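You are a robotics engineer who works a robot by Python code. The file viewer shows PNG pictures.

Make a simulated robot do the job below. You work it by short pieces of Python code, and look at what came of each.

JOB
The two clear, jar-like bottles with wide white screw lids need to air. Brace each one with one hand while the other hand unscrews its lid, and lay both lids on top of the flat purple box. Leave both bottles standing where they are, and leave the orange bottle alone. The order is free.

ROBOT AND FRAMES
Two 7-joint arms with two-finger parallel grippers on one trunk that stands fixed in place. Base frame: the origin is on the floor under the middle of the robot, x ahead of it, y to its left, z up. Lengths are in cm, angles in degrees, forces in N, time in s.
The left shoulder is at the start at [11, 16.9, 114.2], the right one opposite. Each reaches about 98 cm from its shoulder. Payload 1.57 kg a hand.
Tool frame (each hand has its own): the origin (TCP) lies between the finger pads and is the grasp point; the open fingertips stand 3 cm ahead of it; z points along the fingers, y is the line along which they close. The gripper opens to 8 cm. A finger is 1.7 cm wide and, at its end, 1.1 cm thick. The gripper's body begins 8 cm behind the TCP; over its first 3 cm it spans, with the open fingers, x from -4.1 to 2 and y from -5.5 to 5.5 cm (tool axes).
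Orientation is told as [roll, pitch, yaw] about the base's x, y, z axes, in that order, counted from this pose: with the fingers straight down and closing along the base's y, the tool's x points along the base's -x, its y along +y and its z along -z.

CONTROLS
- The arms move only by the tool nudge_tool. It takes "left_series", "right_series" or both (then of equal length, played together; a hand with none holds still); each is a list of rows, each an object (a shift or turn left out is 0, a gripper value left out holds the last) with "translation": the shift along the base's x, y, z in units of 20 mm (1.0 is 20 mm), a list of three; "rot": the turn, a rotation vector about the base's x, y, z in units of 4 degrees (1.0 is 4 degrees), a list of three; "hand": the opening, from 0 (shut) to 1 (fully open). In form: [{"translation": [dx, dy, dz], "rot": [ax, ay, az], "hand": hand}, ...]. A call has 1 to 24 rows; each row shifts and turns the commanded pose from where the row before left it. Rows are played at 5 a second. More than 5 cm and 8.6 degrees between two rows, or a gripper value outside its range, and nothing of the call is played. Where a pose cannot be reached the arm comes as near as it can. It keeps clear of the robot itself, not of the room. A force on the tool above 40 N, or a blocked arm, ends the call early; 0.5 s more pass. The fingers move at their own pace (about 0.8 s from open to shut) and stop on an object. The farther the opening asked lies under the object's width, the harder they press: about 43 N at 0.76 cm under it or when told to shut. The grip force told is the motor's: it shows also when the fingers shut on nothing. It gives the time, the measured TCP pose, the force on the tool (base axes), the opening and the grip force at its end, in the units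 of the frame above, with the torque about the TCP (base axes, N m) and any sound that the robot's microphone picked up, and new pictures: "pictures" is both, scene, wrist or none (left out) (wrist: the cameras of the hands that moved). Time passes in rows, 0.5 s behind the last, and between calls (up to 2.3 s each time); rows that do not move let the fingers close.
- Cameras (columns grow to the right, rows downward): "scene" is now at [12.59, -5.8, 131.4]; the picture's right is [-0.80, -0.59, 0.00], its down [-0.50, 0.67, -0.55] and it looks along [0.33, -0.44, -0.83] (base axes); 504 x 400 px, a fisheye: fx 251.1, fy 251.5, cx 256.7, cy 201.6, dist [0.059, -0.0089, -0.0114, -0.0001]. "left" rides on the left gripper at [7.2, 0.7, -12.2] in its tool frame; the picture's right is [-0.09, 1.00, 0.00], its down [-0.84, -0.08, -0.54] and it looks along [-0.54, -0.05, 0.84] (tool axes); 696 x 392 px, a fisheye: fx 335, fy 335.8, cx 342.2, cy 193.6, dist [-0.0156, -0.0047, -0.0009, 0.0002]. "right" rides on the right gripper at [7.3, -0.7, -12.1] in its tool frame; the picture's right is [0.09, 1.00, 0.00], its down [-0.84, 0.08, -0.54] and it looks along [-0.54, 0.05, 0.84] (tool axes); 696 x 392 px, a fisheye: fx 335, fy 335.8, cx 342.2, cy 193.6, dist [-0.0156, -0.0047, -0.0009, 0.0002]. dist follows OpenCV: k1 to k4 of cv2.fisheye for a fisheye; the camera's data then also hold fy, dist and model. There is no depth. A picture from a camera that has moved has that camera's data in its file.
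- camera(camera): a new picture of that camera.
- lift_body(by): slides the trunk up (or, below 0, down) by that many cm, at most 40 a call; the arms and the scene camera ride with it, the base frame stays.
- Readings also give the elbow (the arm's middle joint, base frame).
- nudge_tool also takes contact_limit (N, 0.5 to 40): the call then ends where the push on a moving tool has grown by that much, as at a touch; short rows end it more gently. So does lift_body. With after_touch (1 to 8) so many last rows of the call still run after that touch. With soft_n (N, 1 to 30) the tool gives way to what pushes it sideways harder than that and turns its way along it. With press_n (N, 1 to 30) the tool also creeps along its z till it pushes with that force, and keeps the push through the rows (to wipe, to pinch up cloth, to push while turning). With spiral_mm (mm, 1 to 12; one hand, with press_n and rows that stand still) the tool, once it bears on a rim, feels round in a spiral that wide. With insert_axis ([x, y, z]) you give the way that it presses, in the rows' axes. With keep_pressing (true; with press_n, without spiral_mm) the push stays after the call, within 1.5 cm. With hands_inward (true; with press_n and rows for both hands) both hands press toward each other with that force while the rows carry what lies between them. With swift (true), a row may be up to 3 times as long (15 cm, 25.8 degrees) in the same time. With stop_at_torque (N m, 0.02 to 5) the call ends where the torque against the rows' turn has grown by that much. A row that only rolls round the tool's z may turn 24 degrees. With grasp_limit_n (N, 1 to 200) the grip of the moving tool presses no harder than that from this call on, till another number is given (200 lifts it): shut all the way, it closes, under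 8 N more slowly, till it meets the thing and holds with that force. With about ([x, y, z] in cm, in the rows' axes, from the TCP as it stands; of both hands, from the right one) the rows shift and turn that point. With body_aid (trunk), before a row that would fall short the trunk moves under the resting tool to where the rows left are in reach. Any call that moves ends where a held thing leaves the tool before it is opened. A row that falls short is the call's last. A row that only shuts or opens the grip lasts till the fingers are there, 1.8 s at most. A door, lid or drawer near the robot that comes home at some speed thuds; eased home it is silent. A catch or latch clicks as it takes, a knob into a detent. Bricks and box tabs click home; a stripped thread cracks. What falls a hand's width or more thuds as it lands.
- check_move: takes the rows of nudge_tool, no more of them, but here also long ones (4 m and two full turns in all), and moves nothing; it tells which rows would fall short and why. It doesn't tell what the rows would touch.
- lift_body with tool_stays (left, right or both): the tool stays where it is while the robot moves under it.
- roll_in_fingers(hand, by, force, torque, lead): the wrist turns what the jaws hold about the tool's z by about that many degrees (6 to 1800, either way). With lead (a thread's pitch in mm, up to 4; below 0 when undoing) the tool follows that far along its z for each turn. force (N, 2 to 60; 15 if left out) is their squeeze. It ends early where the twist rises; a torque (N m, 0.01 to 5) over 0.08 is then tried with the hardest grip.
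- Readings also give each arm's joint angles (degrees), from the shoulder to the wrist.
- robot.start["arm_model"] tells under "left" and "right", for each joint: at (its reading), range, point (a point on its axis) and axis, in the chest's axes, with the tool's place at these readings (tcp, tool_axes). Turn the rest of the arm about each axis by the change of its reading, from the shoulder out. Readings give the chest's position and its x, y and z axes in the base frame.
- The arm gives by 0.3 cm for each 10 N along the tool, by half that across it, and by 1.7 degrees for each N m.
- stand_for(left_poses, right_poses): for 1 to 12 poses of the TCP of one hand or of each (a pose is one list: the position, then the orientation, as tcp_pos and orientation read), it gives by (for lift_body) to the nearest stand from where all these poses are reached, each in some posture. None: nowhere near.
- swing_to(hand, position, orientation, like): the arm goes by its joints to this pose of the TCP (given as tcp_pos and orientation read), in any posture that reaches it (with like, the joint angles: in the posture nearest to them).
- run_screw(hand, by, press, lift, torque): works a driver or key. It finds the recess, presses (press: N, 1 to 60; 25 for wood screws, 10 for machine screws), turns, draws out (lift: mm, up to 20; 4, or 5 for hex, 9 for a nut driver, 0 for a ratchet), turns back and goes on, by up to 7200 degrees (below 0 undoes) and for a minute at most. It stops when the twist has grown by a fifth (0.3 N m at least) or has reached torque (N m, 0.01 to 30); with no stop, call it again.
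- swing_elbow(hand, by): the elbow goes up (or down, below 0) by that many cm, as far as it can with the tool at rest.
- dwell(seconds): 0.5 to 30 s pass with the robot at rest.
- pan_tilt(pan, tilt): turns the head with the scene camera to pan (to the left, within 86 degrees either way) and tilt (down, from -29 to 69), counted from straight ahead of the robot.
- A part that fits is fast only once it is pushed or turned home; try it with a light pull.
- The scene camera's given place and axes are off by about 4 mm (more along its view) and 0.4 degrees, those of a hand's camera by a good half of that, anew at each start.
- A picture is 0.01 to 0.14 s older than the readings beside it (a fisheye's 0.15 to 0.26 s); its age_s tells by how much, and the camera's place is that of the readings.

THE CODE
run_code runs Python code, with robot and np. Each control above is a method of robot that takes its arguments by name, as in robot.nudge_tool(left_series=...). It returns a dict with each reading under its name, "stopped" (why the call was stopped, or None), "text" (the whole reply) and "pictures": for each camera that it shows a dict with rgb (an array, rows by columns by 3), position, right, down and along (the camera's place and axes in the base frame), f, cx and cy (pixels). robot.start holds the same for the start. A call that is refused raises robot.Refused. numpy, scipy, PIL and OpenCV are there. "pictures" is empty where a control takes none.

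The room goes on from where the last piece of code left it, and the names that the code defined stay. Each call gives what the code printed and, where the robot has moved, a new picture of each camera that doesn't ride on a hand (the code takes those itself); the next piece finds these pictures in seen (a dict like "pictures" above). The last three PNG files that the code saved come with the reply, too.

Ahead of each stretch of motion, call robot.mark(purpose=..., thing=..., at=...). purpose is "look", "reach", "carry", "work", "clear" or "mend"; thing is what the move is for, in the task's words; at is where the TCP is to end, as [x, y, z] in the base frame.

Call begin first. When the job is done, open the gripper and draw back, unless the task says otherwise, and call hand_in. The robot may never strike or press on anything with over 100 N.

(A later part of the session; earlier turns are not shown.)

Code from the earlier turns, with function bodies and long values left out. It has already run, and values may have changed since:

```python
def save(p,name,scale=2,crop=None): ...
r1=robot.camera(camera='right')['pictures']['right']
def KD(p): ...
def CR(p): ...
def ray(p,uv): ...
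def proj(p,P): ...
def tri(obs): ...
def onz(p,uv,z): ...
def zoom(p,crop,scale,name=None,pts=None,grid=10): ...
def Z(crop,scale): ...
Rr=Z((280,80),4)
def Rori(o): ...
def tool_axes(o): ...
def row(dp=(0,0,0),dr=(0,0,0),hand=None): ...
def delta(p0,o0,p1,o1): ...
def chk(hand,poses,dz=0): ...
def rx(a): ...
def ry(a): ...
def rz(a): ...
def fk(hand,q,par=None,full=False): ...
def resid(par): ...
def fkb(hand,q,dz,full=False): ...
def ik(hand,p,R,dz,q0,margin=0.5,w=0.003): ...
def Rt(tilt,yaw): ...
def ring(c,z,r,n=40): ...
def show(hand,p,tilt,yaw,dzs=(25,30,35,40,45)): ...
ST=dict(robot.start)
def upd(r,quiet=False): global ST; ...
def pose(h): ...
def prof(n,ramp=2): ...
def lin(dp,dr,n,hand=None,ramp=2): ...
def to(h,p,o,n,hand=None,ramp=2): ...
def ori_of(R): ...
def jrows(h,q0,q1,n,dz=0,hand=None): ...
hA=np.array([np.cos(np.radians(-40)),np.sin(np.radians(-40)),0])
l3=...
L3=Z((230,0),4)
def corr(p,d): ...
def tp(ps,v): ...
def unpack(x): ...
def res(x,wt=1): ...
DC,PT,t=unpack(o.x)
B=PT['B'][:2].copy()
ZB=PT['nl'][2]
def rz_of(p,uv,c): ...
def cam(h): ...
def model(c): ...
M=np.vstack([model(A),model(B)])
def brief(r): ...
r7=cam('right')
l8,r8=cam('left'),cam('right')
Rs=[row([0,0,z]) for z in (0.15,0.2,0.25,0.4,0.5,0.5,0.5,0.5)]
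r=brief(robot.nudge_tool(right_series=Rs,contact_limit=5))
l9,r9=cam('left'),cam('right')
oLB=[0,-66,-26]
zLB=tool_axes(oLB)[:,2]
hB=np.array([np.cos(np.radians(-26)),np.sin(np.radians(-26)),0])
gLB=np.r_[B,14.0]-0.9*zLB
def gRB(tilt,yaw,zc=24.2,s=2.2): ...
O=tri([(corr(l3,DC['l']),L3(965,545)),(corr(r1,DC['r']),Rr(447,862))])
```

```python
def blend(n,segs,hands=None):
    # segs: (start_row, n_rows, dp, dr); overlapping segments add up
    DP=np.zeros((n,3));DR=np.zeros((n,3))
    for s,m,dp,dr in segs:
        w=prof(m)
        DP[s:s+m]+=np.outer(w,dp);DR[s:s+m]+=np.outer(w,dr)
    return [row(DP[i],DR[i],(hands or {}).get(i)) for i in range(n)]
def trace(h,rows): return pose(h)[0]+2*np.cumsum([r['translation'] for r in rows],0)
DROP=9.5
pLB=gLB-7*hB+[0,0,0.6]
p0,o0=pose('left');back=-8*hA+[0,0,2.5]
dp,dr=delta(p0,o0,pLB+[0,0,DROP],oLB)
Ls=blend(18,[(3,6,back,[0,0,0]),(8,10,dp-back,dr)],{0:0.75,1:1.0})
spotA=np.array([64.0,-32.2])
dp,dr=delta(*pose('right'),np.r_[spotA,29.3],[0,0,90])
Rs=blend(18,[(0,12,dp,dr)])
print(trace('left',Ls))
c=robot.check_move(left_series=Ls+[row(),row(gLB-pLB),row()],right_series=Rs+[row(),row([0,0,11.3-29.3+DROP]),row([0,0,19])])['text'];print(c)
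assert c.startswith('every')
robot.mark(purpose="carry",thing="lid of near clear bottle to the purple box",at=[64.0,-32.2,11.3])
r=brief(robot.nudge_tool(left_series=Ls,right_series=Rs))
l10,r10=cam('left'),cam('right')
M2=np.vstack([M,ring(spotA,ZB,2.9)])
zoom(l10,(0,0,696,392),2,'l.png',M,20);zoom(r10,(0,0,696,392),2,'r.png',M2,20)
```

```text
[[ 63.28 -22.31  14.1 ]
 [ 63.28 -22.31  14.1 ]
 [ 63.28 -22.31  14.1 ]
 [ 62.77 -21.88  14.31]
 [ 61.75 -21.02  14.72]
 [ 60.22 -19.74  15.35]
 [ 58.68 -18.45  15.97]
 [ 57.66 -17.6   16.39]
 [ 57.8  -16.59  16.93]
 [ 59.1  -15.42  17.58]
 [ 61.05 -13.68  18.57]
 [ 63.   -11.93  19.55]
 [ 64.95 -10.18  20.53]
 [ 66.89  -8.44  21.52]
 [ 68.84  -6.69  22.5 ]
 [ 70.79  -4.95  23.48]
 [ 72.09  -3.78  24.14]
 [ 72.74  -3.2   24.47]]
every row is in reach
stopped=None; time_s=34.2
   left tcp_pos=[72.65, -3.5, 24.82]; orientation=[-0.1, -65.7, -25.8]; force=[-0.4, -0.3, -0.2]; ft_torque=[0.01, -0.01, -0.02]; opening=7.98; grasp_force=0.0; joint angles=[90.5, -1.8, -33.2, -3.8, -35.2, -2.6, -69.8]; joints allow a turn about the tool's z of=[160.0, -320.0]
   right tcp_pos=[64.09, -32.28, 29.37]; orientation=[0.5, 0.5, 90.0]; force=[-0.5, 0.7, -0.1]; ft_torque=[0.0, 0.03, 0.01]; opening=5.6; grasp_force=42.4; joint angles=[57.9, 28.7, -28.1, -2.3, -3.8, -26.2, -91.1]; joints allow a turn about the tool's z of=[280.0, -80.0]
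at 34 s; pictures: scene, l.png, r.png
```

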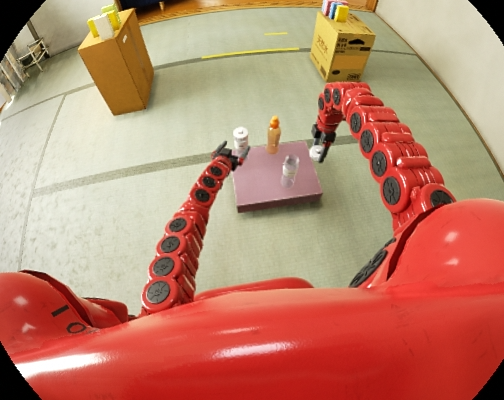

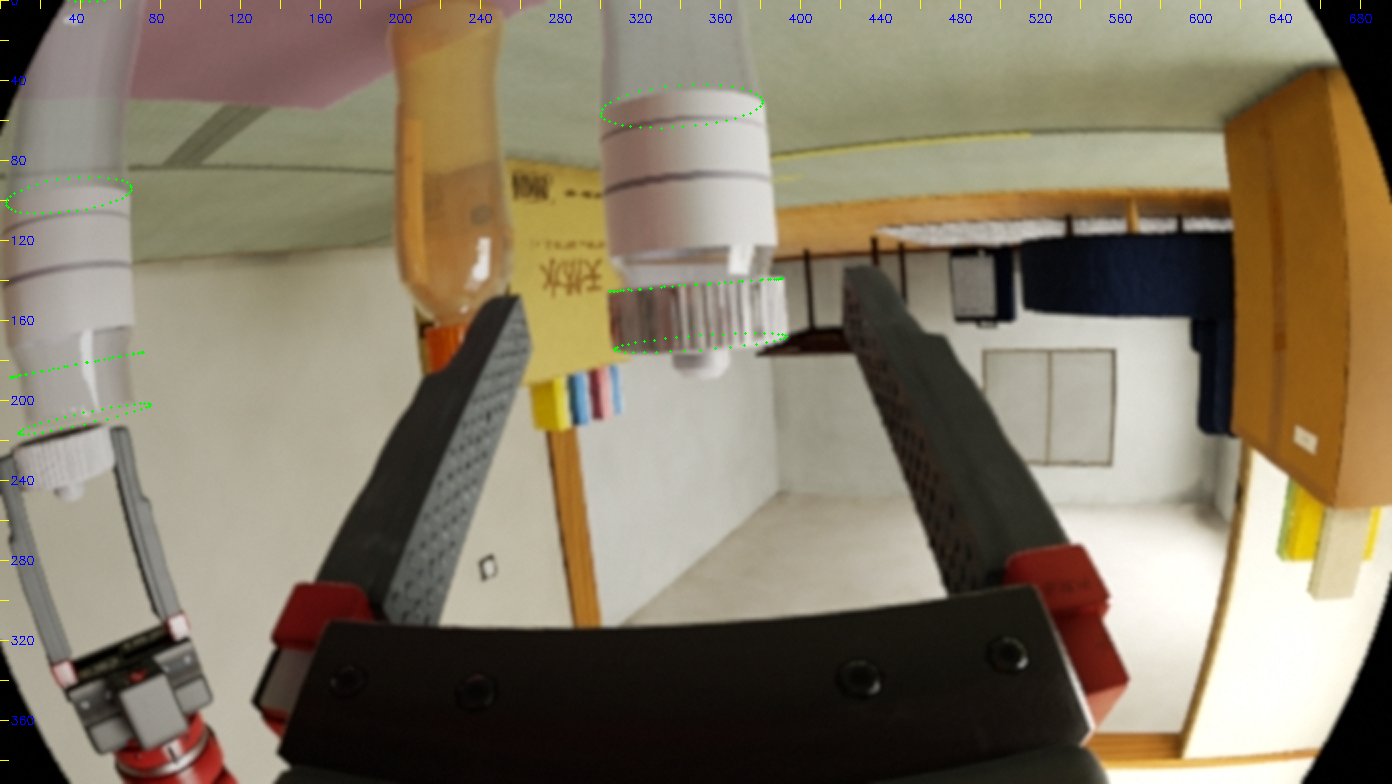

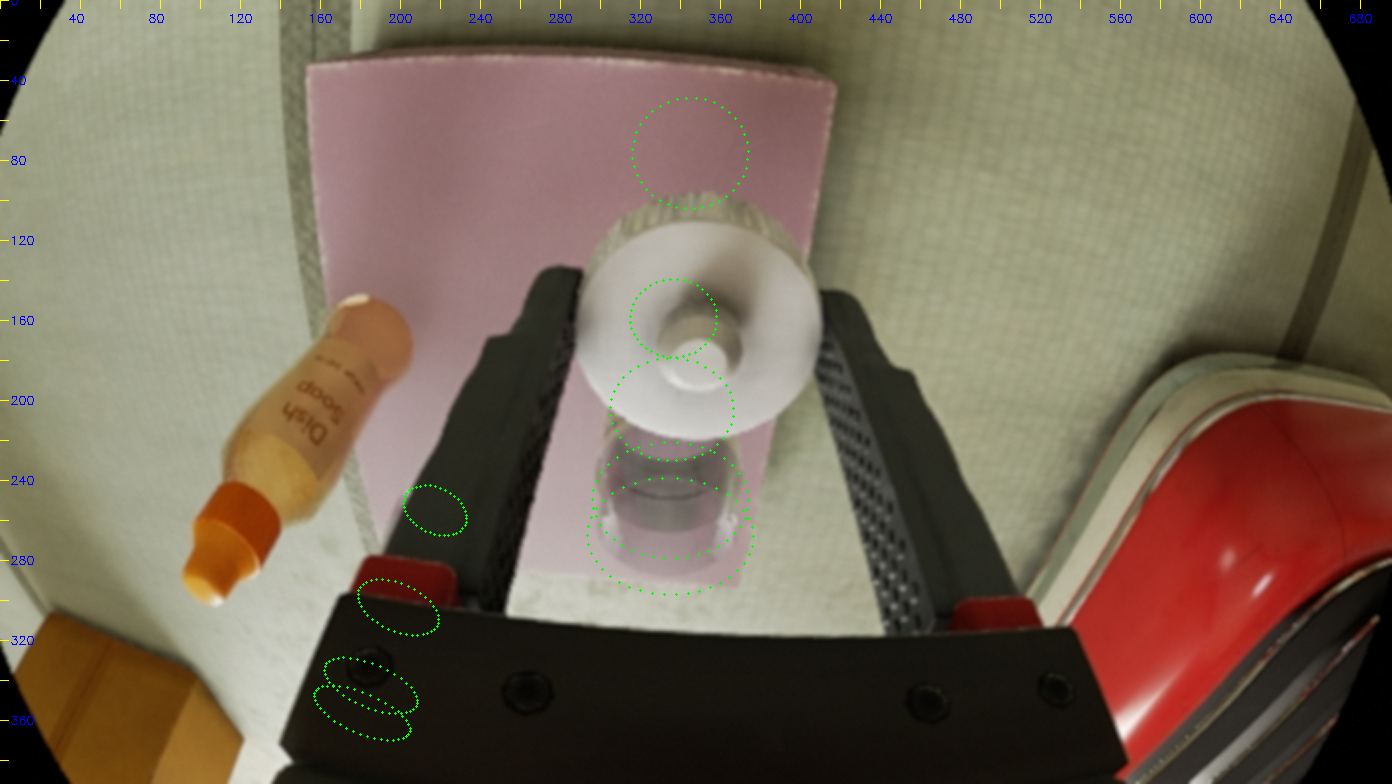

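```python
c=robot.check_move(left_series=to('left',gLB+[0,0,DROP],oLB,8),right_series=to('right',np.r_[spotA,11+DROP],[0,0,90],8))['text'];print(c)
assert c.startswith('every')
r=brief(robot.lift_body(by=-DROP))
l11=cam('left')
Ls=to('left',gLB,oLB,8);Rs=to('right',np.r_[spotA,12.1],[0,0,90],8)
c=robot.check_move(left_series=Ls,right_series=Rs)['text'];print(c)
assert c.startswith('every')
r=brief(robot.nudge_tool(left_series=Ls,right_series=Rs))
if not r['stopped']:
    r=brief(robot.nudge_tool(right_series=[row([0,0,-z]) for z in [0.25,0.2]+[0.12]*9],contact_limit=2.5))
l12,r12=cam('left'),cam('right')
zoom(l12,(0,0,696,392),2,'l.png',M,20);zoom(r12,(0,0,696,392),2,'r.png',M2,20);zoom(l10,(0,180,100,280),8,'l0.png')
```

```text
every row is in reach
stopped=None; time_s=35.7
   left tcp_pos=[72.59, -3.29, 18.17]; orientation=[-0.2, -65.8, -26.0]; force=[-0.3, -0.2, 0.2]; ft_torque=[0.03, 0.0, 0.02]; opening=7.98; grasp_force=0.0; joint angles=[92.9, -2.0, -33.1, -4.6, -44.0, -2.4, -62.5]; hand out of reach, approached as far as the arm can=row 1 (row 1: the arm would meet the robot's body; short by 2.7 cm and 0.0 degrees)
   right tcp_pos=[64.05, -32.19, 22.57]; orientation=[0.5, 0.5, 90.0]; force=[0.0, 0.5, -1.4]; ft_torque=[0.01, -0.05, 0.03]; opening=5.6; grasp_force=42.5; joint angles=[58.1, 28.4, -28.2, -1.9, -4.6, -26.7, -91.1]
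left hand would fall short: row 7, 8 (row 7: joint 1 at its end (1 is at the shoulder); short by 1.1 cm and 0.0 degrees; the last pose is in reach with the trunk moved by -5.0 cm; with body_aid the robot looks for a place from which the rows are in reach)
Traceback (most recent call last):
  File "code24", line 7, in <module>
    assert c.startswith('every')
           ~~~~~~~~~~~~^^^^^^^^^
AssertionError
at 36 s; pictures: scene
```

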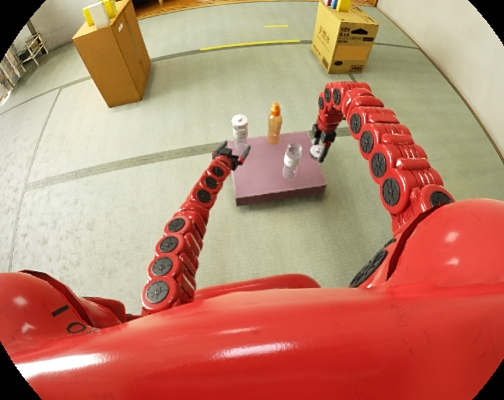

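```python
print(ST['left_elbow'],ST['trunk travel left (down, up)'])
Ls=to('left',gLB+[0,0,2.7],oLB,8);Rs=to('right',np.r_[spotA,12.1+2.7],[0,0,90],8)
c=robot.check_move(left_series=Ls,right_series=Rs)['text'];print(c)
assert c.startswith('every')
r=brief(robot.nudge_tool(left_series=Ls,right_series=Rs));print(ST['left_elbow'])
l12,r12=cam('left'),cam('right')
zoom(l12,(0,0,696,392),2,'l.png',M,20);zoom(r12,(0,0,696,392),2,'r.png',M2,20);zoom(l10,(0,180,100,280),8,'l0.png')
```

```text
[35.0, 12.82, 35.32] [-6.3, 82.7]
every row is in reach
stopped=None; time_s=37.8
   left tcp_pos=[78.96, -6.29, 16.81]; orientation=[0.1, -66.2, -26.0]; force=[0.2, 0.8, 0.4]; ft_torque=[0.0, 0.03, 0.02]; opening=7.98; grasp_force=0.1; joint angles=[140.7, -17.5, -13.3, -0.4, -49.9, -6.0, -120.1]; joints allow a turn about the tool's z of=[50.0, -310.0]
   right tcp_pos=[63.86, -32.37, 14.66]; orientation=[-0.4, -0.4, 90.0]; force=[0.1, -0.1, 0.8]; ft_torque=[-0.04, -0.01, -0.03]; opening=5.6; grasp_force=42.9; joint angles=[48.5, 25.2, -20.7, -2.0, -9.7, -23.6, -94.9]; joints allow a turn about the tool's z of=[270.0, -70.0]
[41.94, 6.74, 36.57]
at 38 s; pictures: scene, l.png, r.png, l0.png
```

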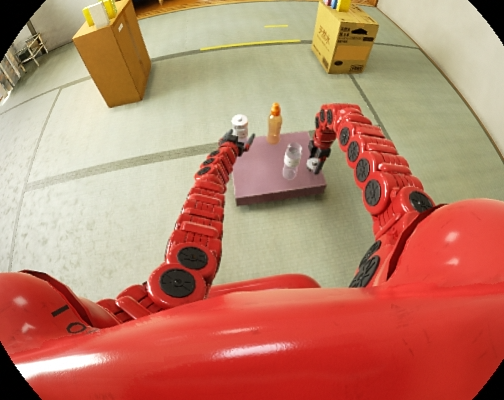

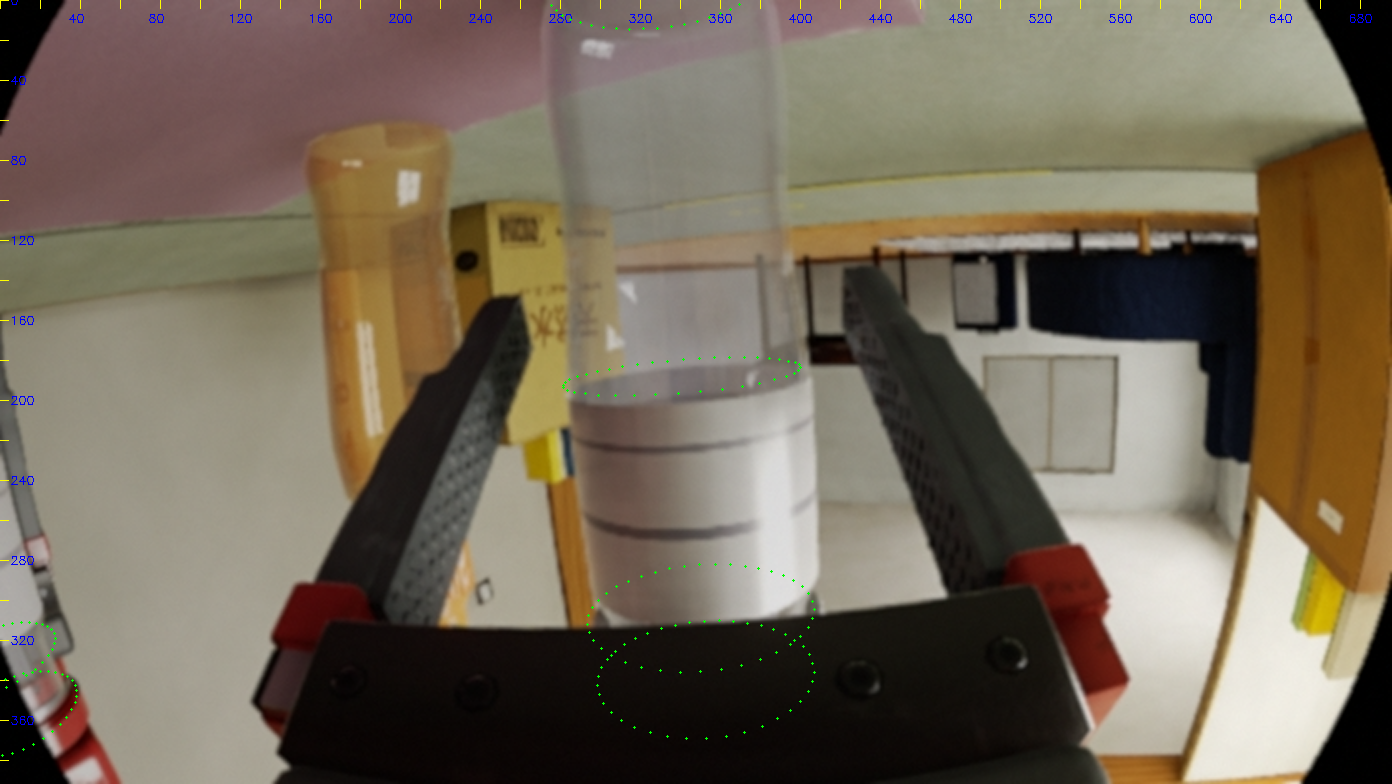

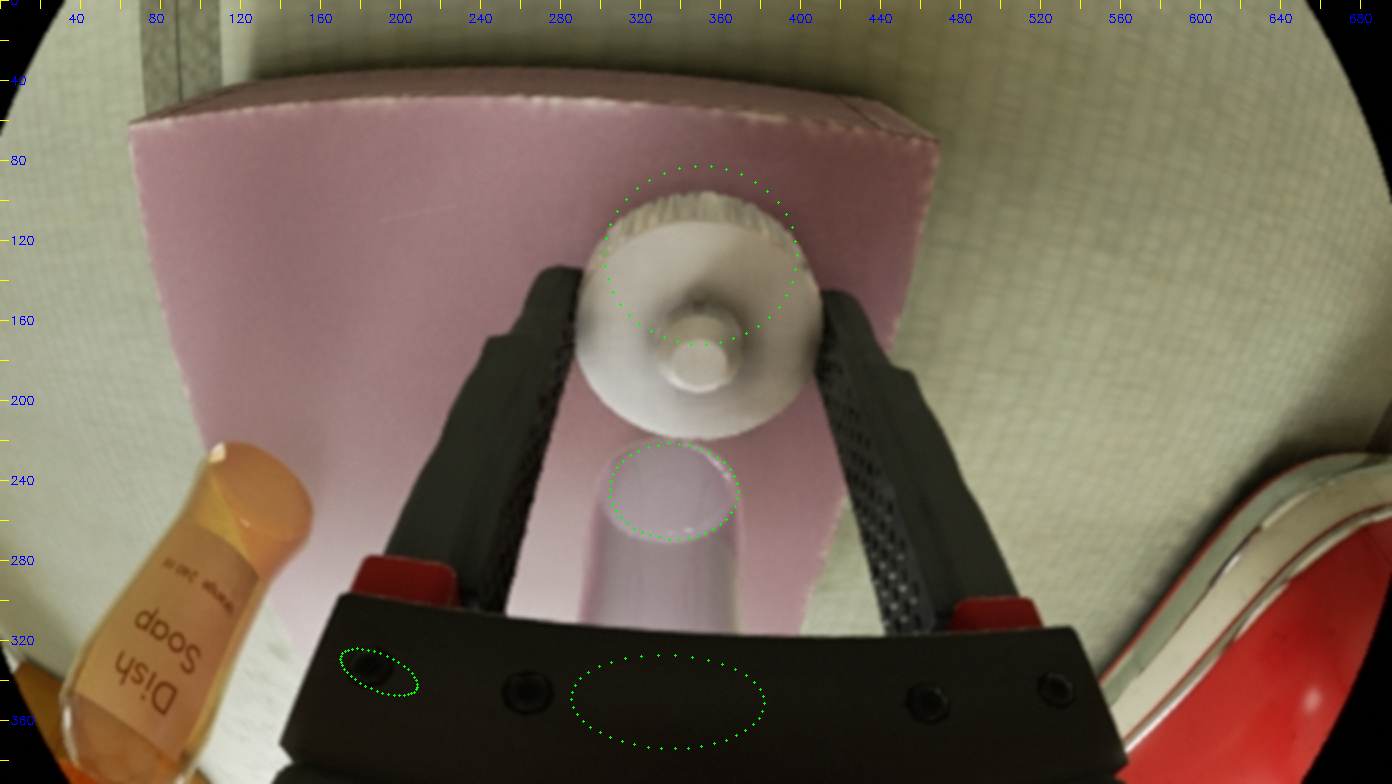

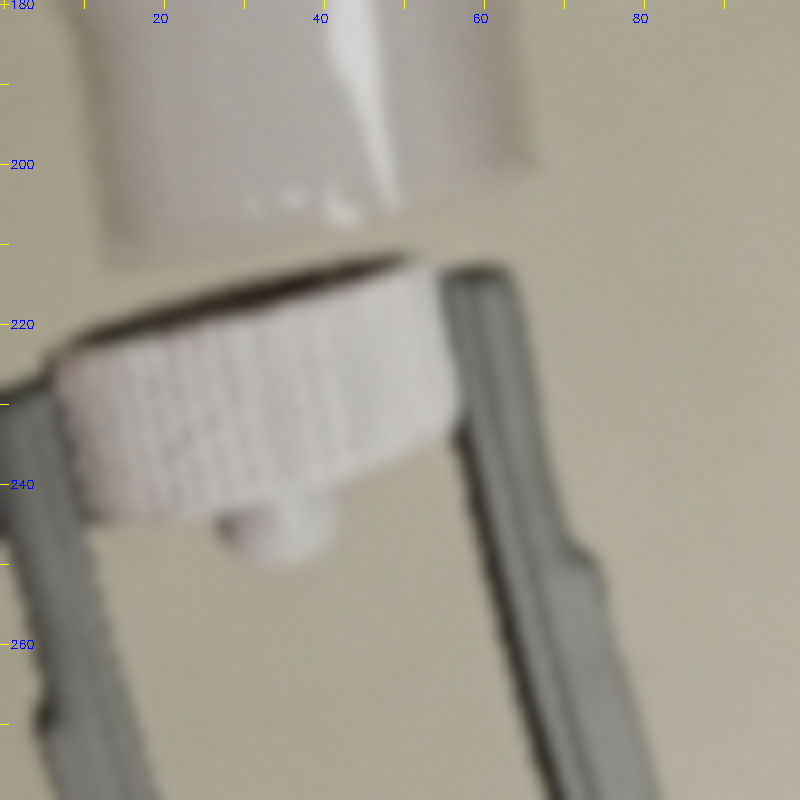

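```python
r=brief(robot.lift_body(by=-2.5))
z=pose('right')[0][2]
pre=[0.5]*int(max(0,(z-11.7))//0.5)
Rs=[row([0,0,-d]) for d in pre+[0.2]+[0.12]*10]
print(robot.check_move(right_series=Rs)['text'])
r=brief(robot.nudge_tool(right_series=Rs,contact_limit=2.5))
l13,r13=cam('left'),cam('right')
zoom(l13,(0,0,696,392),2,'l.png',M,20);zoom(r13,(0,0,696,392),2,'r.png',M2,20)
```

```text
stopped=None; time_s=38.9
   left tcp_pos=[79.1, -6.43, 14.41]; orientation=[0.0, -66.4, -25.9]; force=[0.5, -0.6, 0.1]; ft_torque=[0.0, -0.02, -0.01]; opening=7.98; grasp_force=0.1; joint angles=[140.3, -17.9, -13.5, 0.1, -48.1, -6.3, -122.2]
   right tcp_pos=[63.91, -32.31, 12.21]; orientation=[-0.4, -0.4, 90.0]; force=[-0.9, 0.2, -0.1]; ft_torque=[0.02, 0.03, 0.04]; opening=5.6; grasp_force=43.0; joint angles=[48.4, 25.1, -20.7, -1.9, -9.8, -23.6, -94.9]
every row is in reach
STOPPED stopped in row 6 (right hand): the force on the tool changed by as much as was asked; the commanded pose now lies on the row's line, as far along as the tool got
stopped=stopped in row 6 (right hand): the force on the tool changed by as much as was asked; the commanded pose now lies on the row's line, as far along as the tool got; time_s=40.6; stopped in row 6 (right hand)=the force on the tool changed by as much as was asked; the commanded pose now lies on the row's line, as far along as the tool got
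   left tcp_pos=[79.1, -6.41, 14.4]; orientation=[-0.1, -66.4, -25.9]; force=[-0.3, -0.1, 0.5]; ft_torque=[0.05, 0.02, -0.02]; opening=7.98; grasp_force=0.1; joint angles=[140.4, -17.9, -13.5, 0.1, -48.1, -6.3, -122.2]
   right tcp_pos=[63.77, -32.39, 11.35]; orientation=[-0.4, -0.4, 90.0]; force=[-0.2, 0.0, 0.7]; ft_torque=[-0.03, -0.04, 0.01]; opening=5.6; grasp_force=42.4; joint angles=[47.0, 24.7, -19.7, -1.7, -10.3, -23.6, -95.4]; joints allow a turn about the tool's z of=[270.0, -70.0]
at 41 s; pictures: scene, l.png, r.png
```

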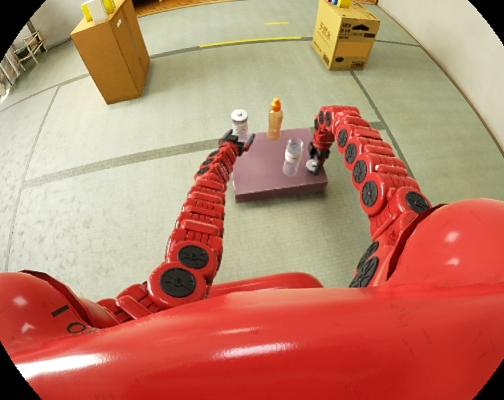

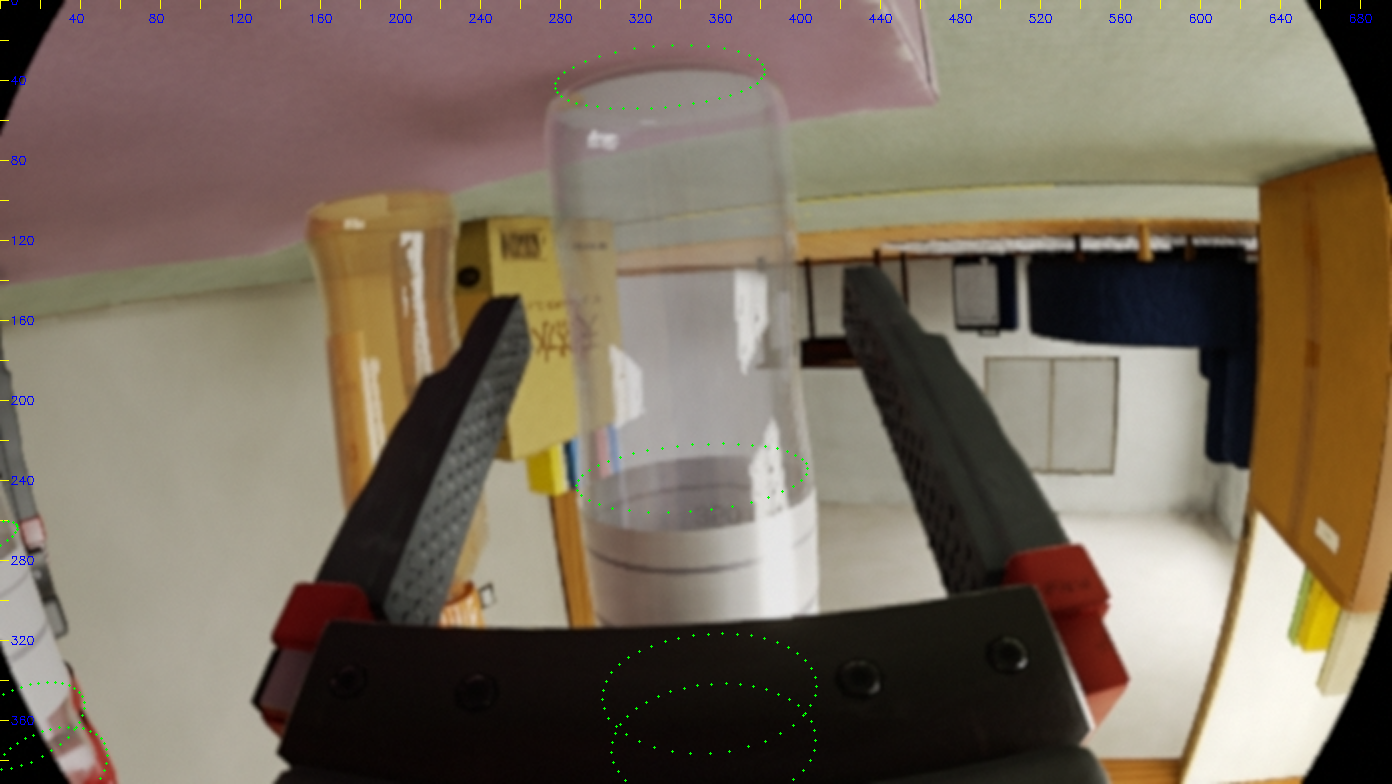

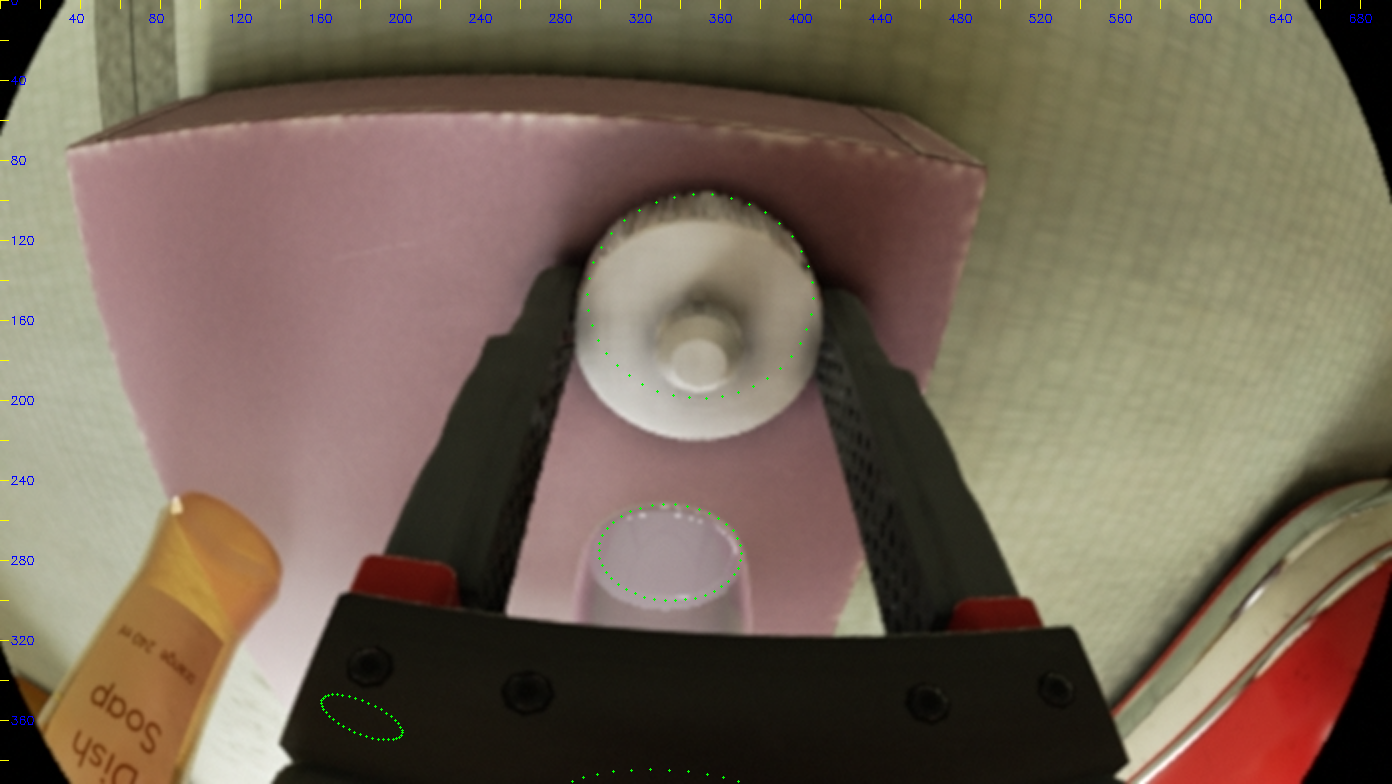

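```python
def cum(n,s,m):
    w=np.zeros(n);w[s:s+m]=prof(m);return np.cumsum(w)
def rows_from(start,poses,hands=None):
    p,o=start;rows=[]
    for i,(p1,o1) in enumerate(poses):
        rows.append(row(*delta(p,o,p1,o1),(hands or {}).get(i)));p,o=p1,o1
    return rows
TILT=38;Y0=-35;Y1=53
def gB(y,dz=0): return gRB(TILT,y,24.25+dz,2.2)
n=24;p0,o0=pose('right')
pre=gB(Y0);pre[2]=30.5
up=cum(n,2,8);tr=cum(n,9,15);ro=cum(n,5,19)
poses=[(np.r_[p0[:2]+(pre[:2]-p0[:2])*tr[i],p0[2]+(31-p0[2])*up[i]-0.5*tr[i]],o0+(np.array([0,-TILT,Y0])-o0)*ro[i]) for i in range(n)]
Rs=rows_from((p0,o0),poses,{0:1.0})
Ls=[row(hand=h) for h in (0.85,0.72,0.6,0.4)]+[row()]*20
print(robot.check_move(left_series=Ls,right_series=Rs)['text'])
test=poses[3::4]+[(gB(y),[0,-TILT,y]) for y in list(np.linspace(Y0,Y1,7))+list(np.linspace(Y1,Y0,6))[1:]+list(np.linspace(Y0,Y1,7))[1:]]
print(len(test),robot.check_move(right_series=rows_from((p0,o0),test))['text'])
print(robot.check_move(left_series=lin(-9*hB+[0,0,3],[0,0,0],6))['text'])
```

```text
every row is in reach
24 every row is in reach
left hand would fall short: row 6 (row 6: joint 2, 3 at its end (1 is at the shoulder); short by 0.8 cm and 0.0 degrees; another posture of the arm reaches the last pose; with body_aid the robot looks for a place from which the rows are in reach)
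at 41 s; pictures: scene
```

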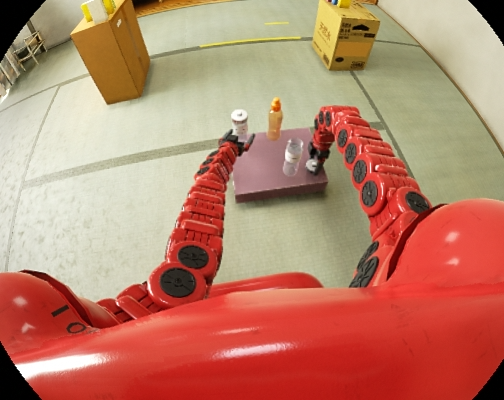

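```python
robot.mark(purpose="reach",thing="lid of far clear bottle (left hand braces the bottle)",at=list(map(float,gB(Y0))))
r=brief(robot.nudge_tool(left_series=Ls,right_series=Rs))
l14,r14=cam('left'),cam('right')
zoom(l14,(0,0,696,392),2,'l.png',M,20);zoom(r14,(0,0,696,392),2,'r.png',M,20)
```

```text
stopped=None; time_s=47.4
   left tcp_pos=[79.02, -6.21, 14.42]; orientation=[0.3, -66.1, -26.2]; force=[0.2, 0.0, -0.1]; ft_torque=[0.0, 0.05, -0.02]; opening=5.24; grasp_force=42.3; joint angles=[139.4, -18.0, -14.0, 0.4, -47.9, -6.4, -122.4]; joints allow a turn about the tool's z of=[50.0, -310.0]
   right tcp_pos=[78.79, -5.73, 30.38]; orientation=[0.2, -37.8, -35.2]; force=[-0.5, 0.3, 0.0]; ft_torque=[0.0, 0.03, 0.03]; opening=7.98; grasp_force=0.0; joint angles=[1.9, 24.1, -16.7, 6.9, -43.1, -28.0, 61.1]; joints allow a turn about the tool's z of=[120.0, -250.0]
at 47 s; pictures: scene, l.png, r.png
```

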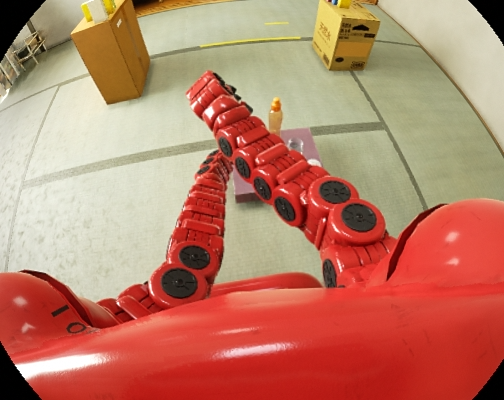

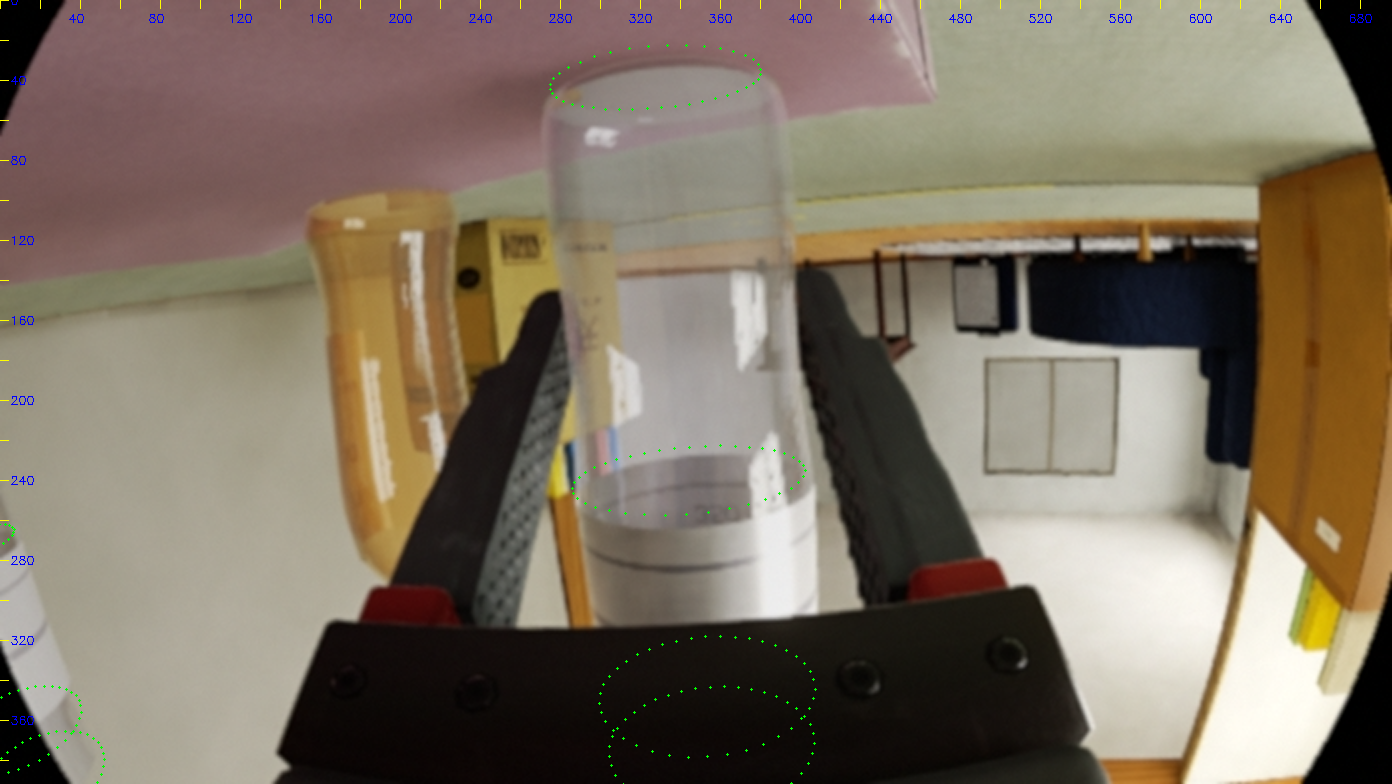

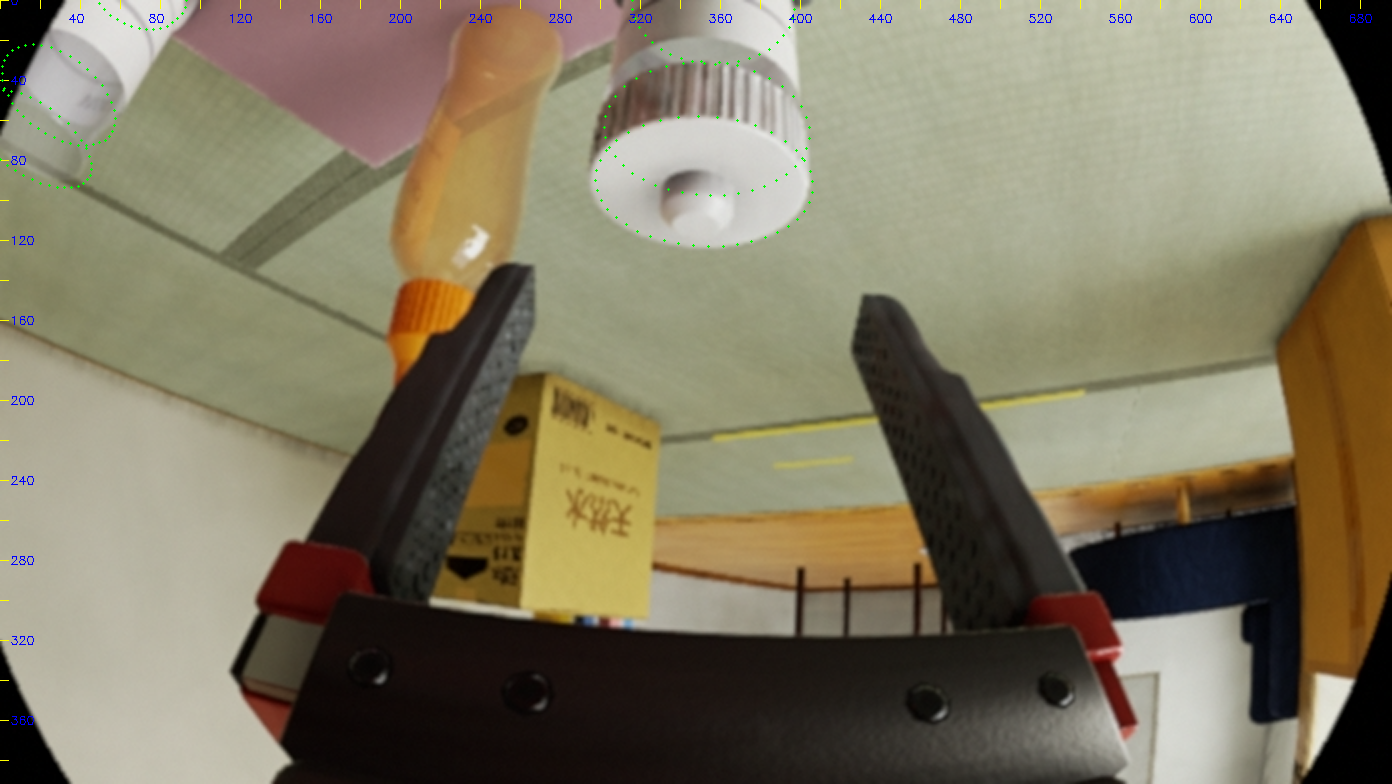

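```python
B=B+np.array([-0.04,-0.06])
r=brief(robot.nudge_tool(right_series=to('right',gB(Y0),[0,-TILT,Y0],5,hand=0.92)))
r15=cam('right');err=gB(Y0)-pose('right')[0];print('err',err)
zoom(r15,(200,60,500,290),4,'r0.png',M,20)
assert not r['stopped'] and np.linalg.norm(err)<0.45
robot.mark(purpose="work",thing="unscrew lid of far clear bottle",at=list(map(float,gB(Y1))))
r=brief(robot.nudge_tool(right_series=[row(0.6*err,hand=0.8),row(hand=0.65),row(hand=0.45),row(),row()]))
r16=cam('right');zoom(r16,(200,60,500,290),4,'r.png',M,20)
```

```text
stopped=None; time_s=48.8
   left tcp_pos=[79.09, -6.24, 14.46]; orientation=[0.3, -66.1, -26.3]; force=[-0.7, 0.6, 2.6]; ft_torque=[0.0, -0.04, 0.01]; opening=5.24; grasp_force=42.1; joint angles=[140.2, -18.0, -13.7, 0.4, -48.0, -6.4, -122.7]
   right tcp_pos=[78.54, -6.04, 25.98]; orientation=[-0.4, -38.0, -34.5]; force=[-0.1, 0.1, -0.5]; ft_torque=[-0.01, -0.03, 0.0]; opening=7.38; grasp_force=0.1; joint angles=[-0.3, 23.1, -14.8, 6.1, -44.1, -26.0, 63.6]; joints allow a turn about the tool's z of=[110.0, -250.0]
err [0.08 0.13 0.  ]
stopped=None; time_s=50.4
   left tcp_pos=[79.07, -6.31, 14.48]; orientation=[0.4, -66.2, -26.5]; force=[0.1, -1.6, 3.0]; mean force=[-1.41, -1.25, 2.62]; ft_torque=[-0.01, -0.04, 0.01]; opening=5.24; grasp_force=42.9; joint angles=[140.2, -17.9, -13.6, 0.2, -48.0, -6.3, -122.7]
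   right tcp_pos=[78.54, -5.91, 26.14]; orientation=[-0.4, -38.1, -34.5]; force=[0.5, 1.5, 0.9]; mean force=[1.01, 0.58, 0.97]; ft_torque=[0.0, 0.0, 0.0]; opening=5.58; grasp_force=42.8; joint angles=[-0.4, 23.2, -14.7, 5.9, -43.9, -26.0, 63.8]; joints allow a turn about the tool's z of=[110.0, -250.0]
at 50 s; pictures: scene, r0.png, r.png
```

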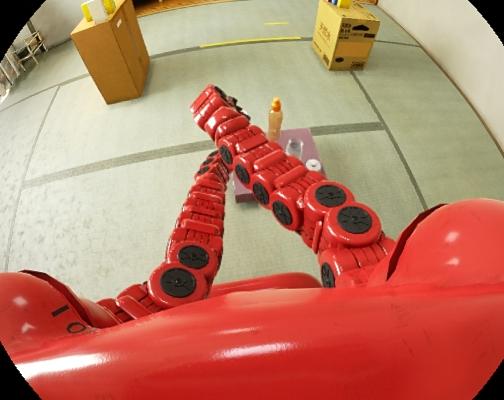

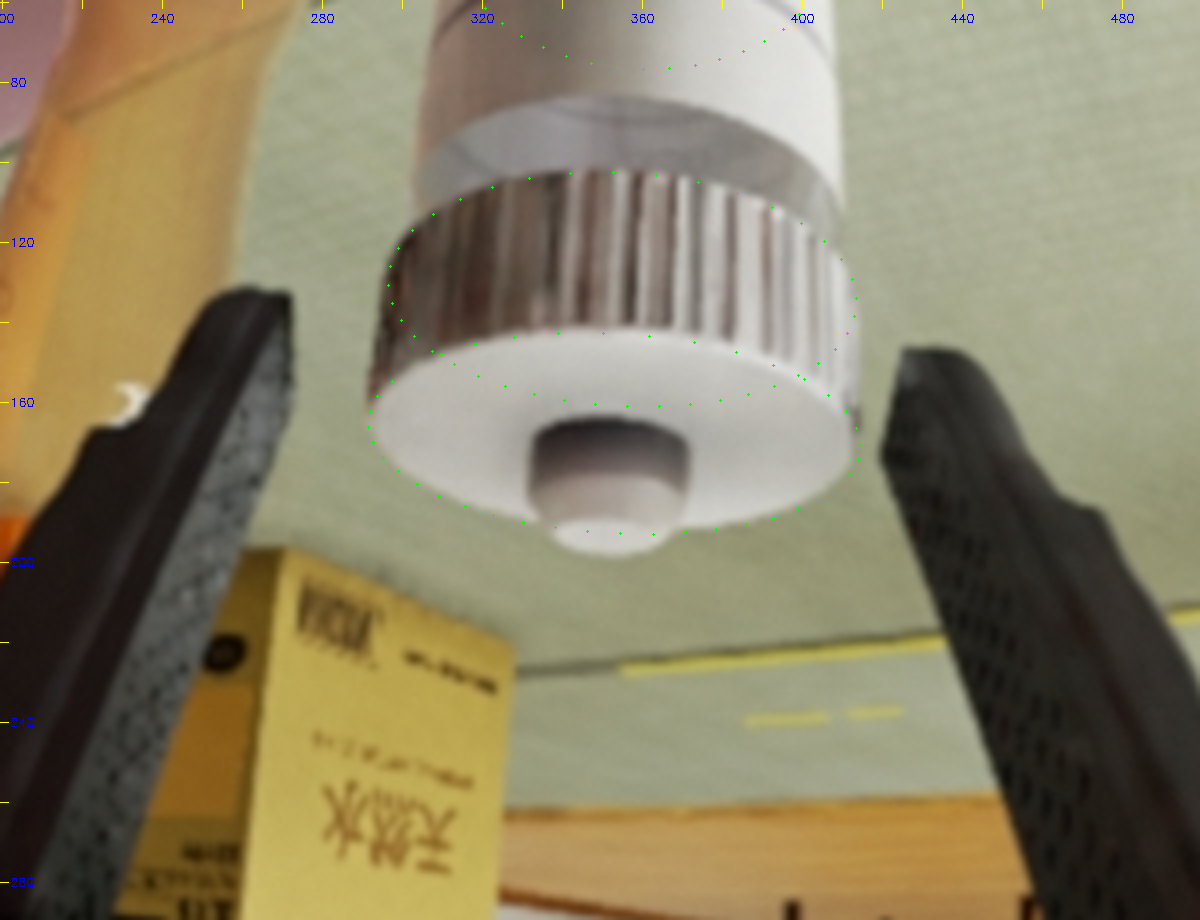

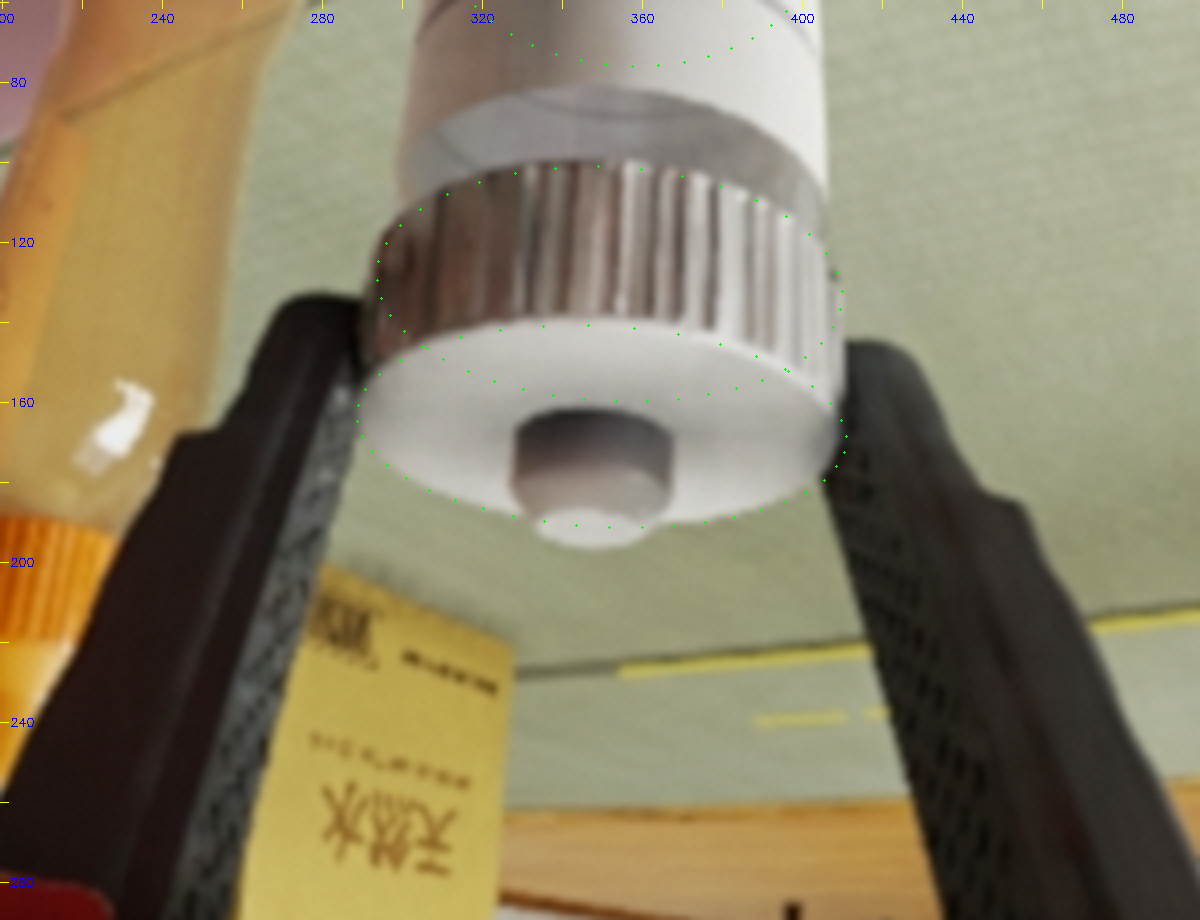

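```python
def arc(ya,yb,rise,n=13,extra=(0,0,0),hands=None):
    s=np.cumsum(prof(n))
    poses=[(gB(ya+(yb-ya)*t,rise*t)+np.array(extra)*t,[0,-TILT,ya+(yb-ya)*t]) for t in s]
    return rows_from((gB(ya),[0,-TILT,ya]),poses,hands)
Rs=arc(Y0,Y1,0.1,15)
c=robot.check_move(right_series=Rs)['text'];print(c);assert c.startswith('every')
r=brief(robot.nudge_tool(right_series=Rs))
l17,r17=cam('left'),cam('right');zoom(r17,(200,60,500,290),4,'r.png',M,20);zoom(l17,(0,0,696,392),2,'l.png',M,20);print(gB(Y1,0.1))
```

```text
every row is in reach
stopped=None; time_s=54.0
   left tcp_pos=[79.11, -6.35, 14.5]; orientation=[0.4, -66.1, -26.3]; force=[0.4, -2.9, 2.4]; ft_torque=[0.17, 0.02, 0.05]; opening=5.24; grasp_force=42.9; joint angles=[139.9, -18.1, -13.8, 0.4, -47.9, -6.4, -122.7]
   right tcp_pos=[79.05, -7.69, 26.26]; orientation=[-0.1, -38.0, 53.2]; force=[-0.8, 1.8, 0.0]; ft_torque=[0.05, -0.08, -0.06]; opening=5.57; grasp_force=42.6; joint angles=[25.9, 25.3, -14.4, 2.9, 24.8, -22.1, -58.0]; joints allow a turn about the tool's z of=[250.0, -110.0]
[78.92 -7.77 26.08]
at 54 s; pictures: scene, r.png, l.png
```

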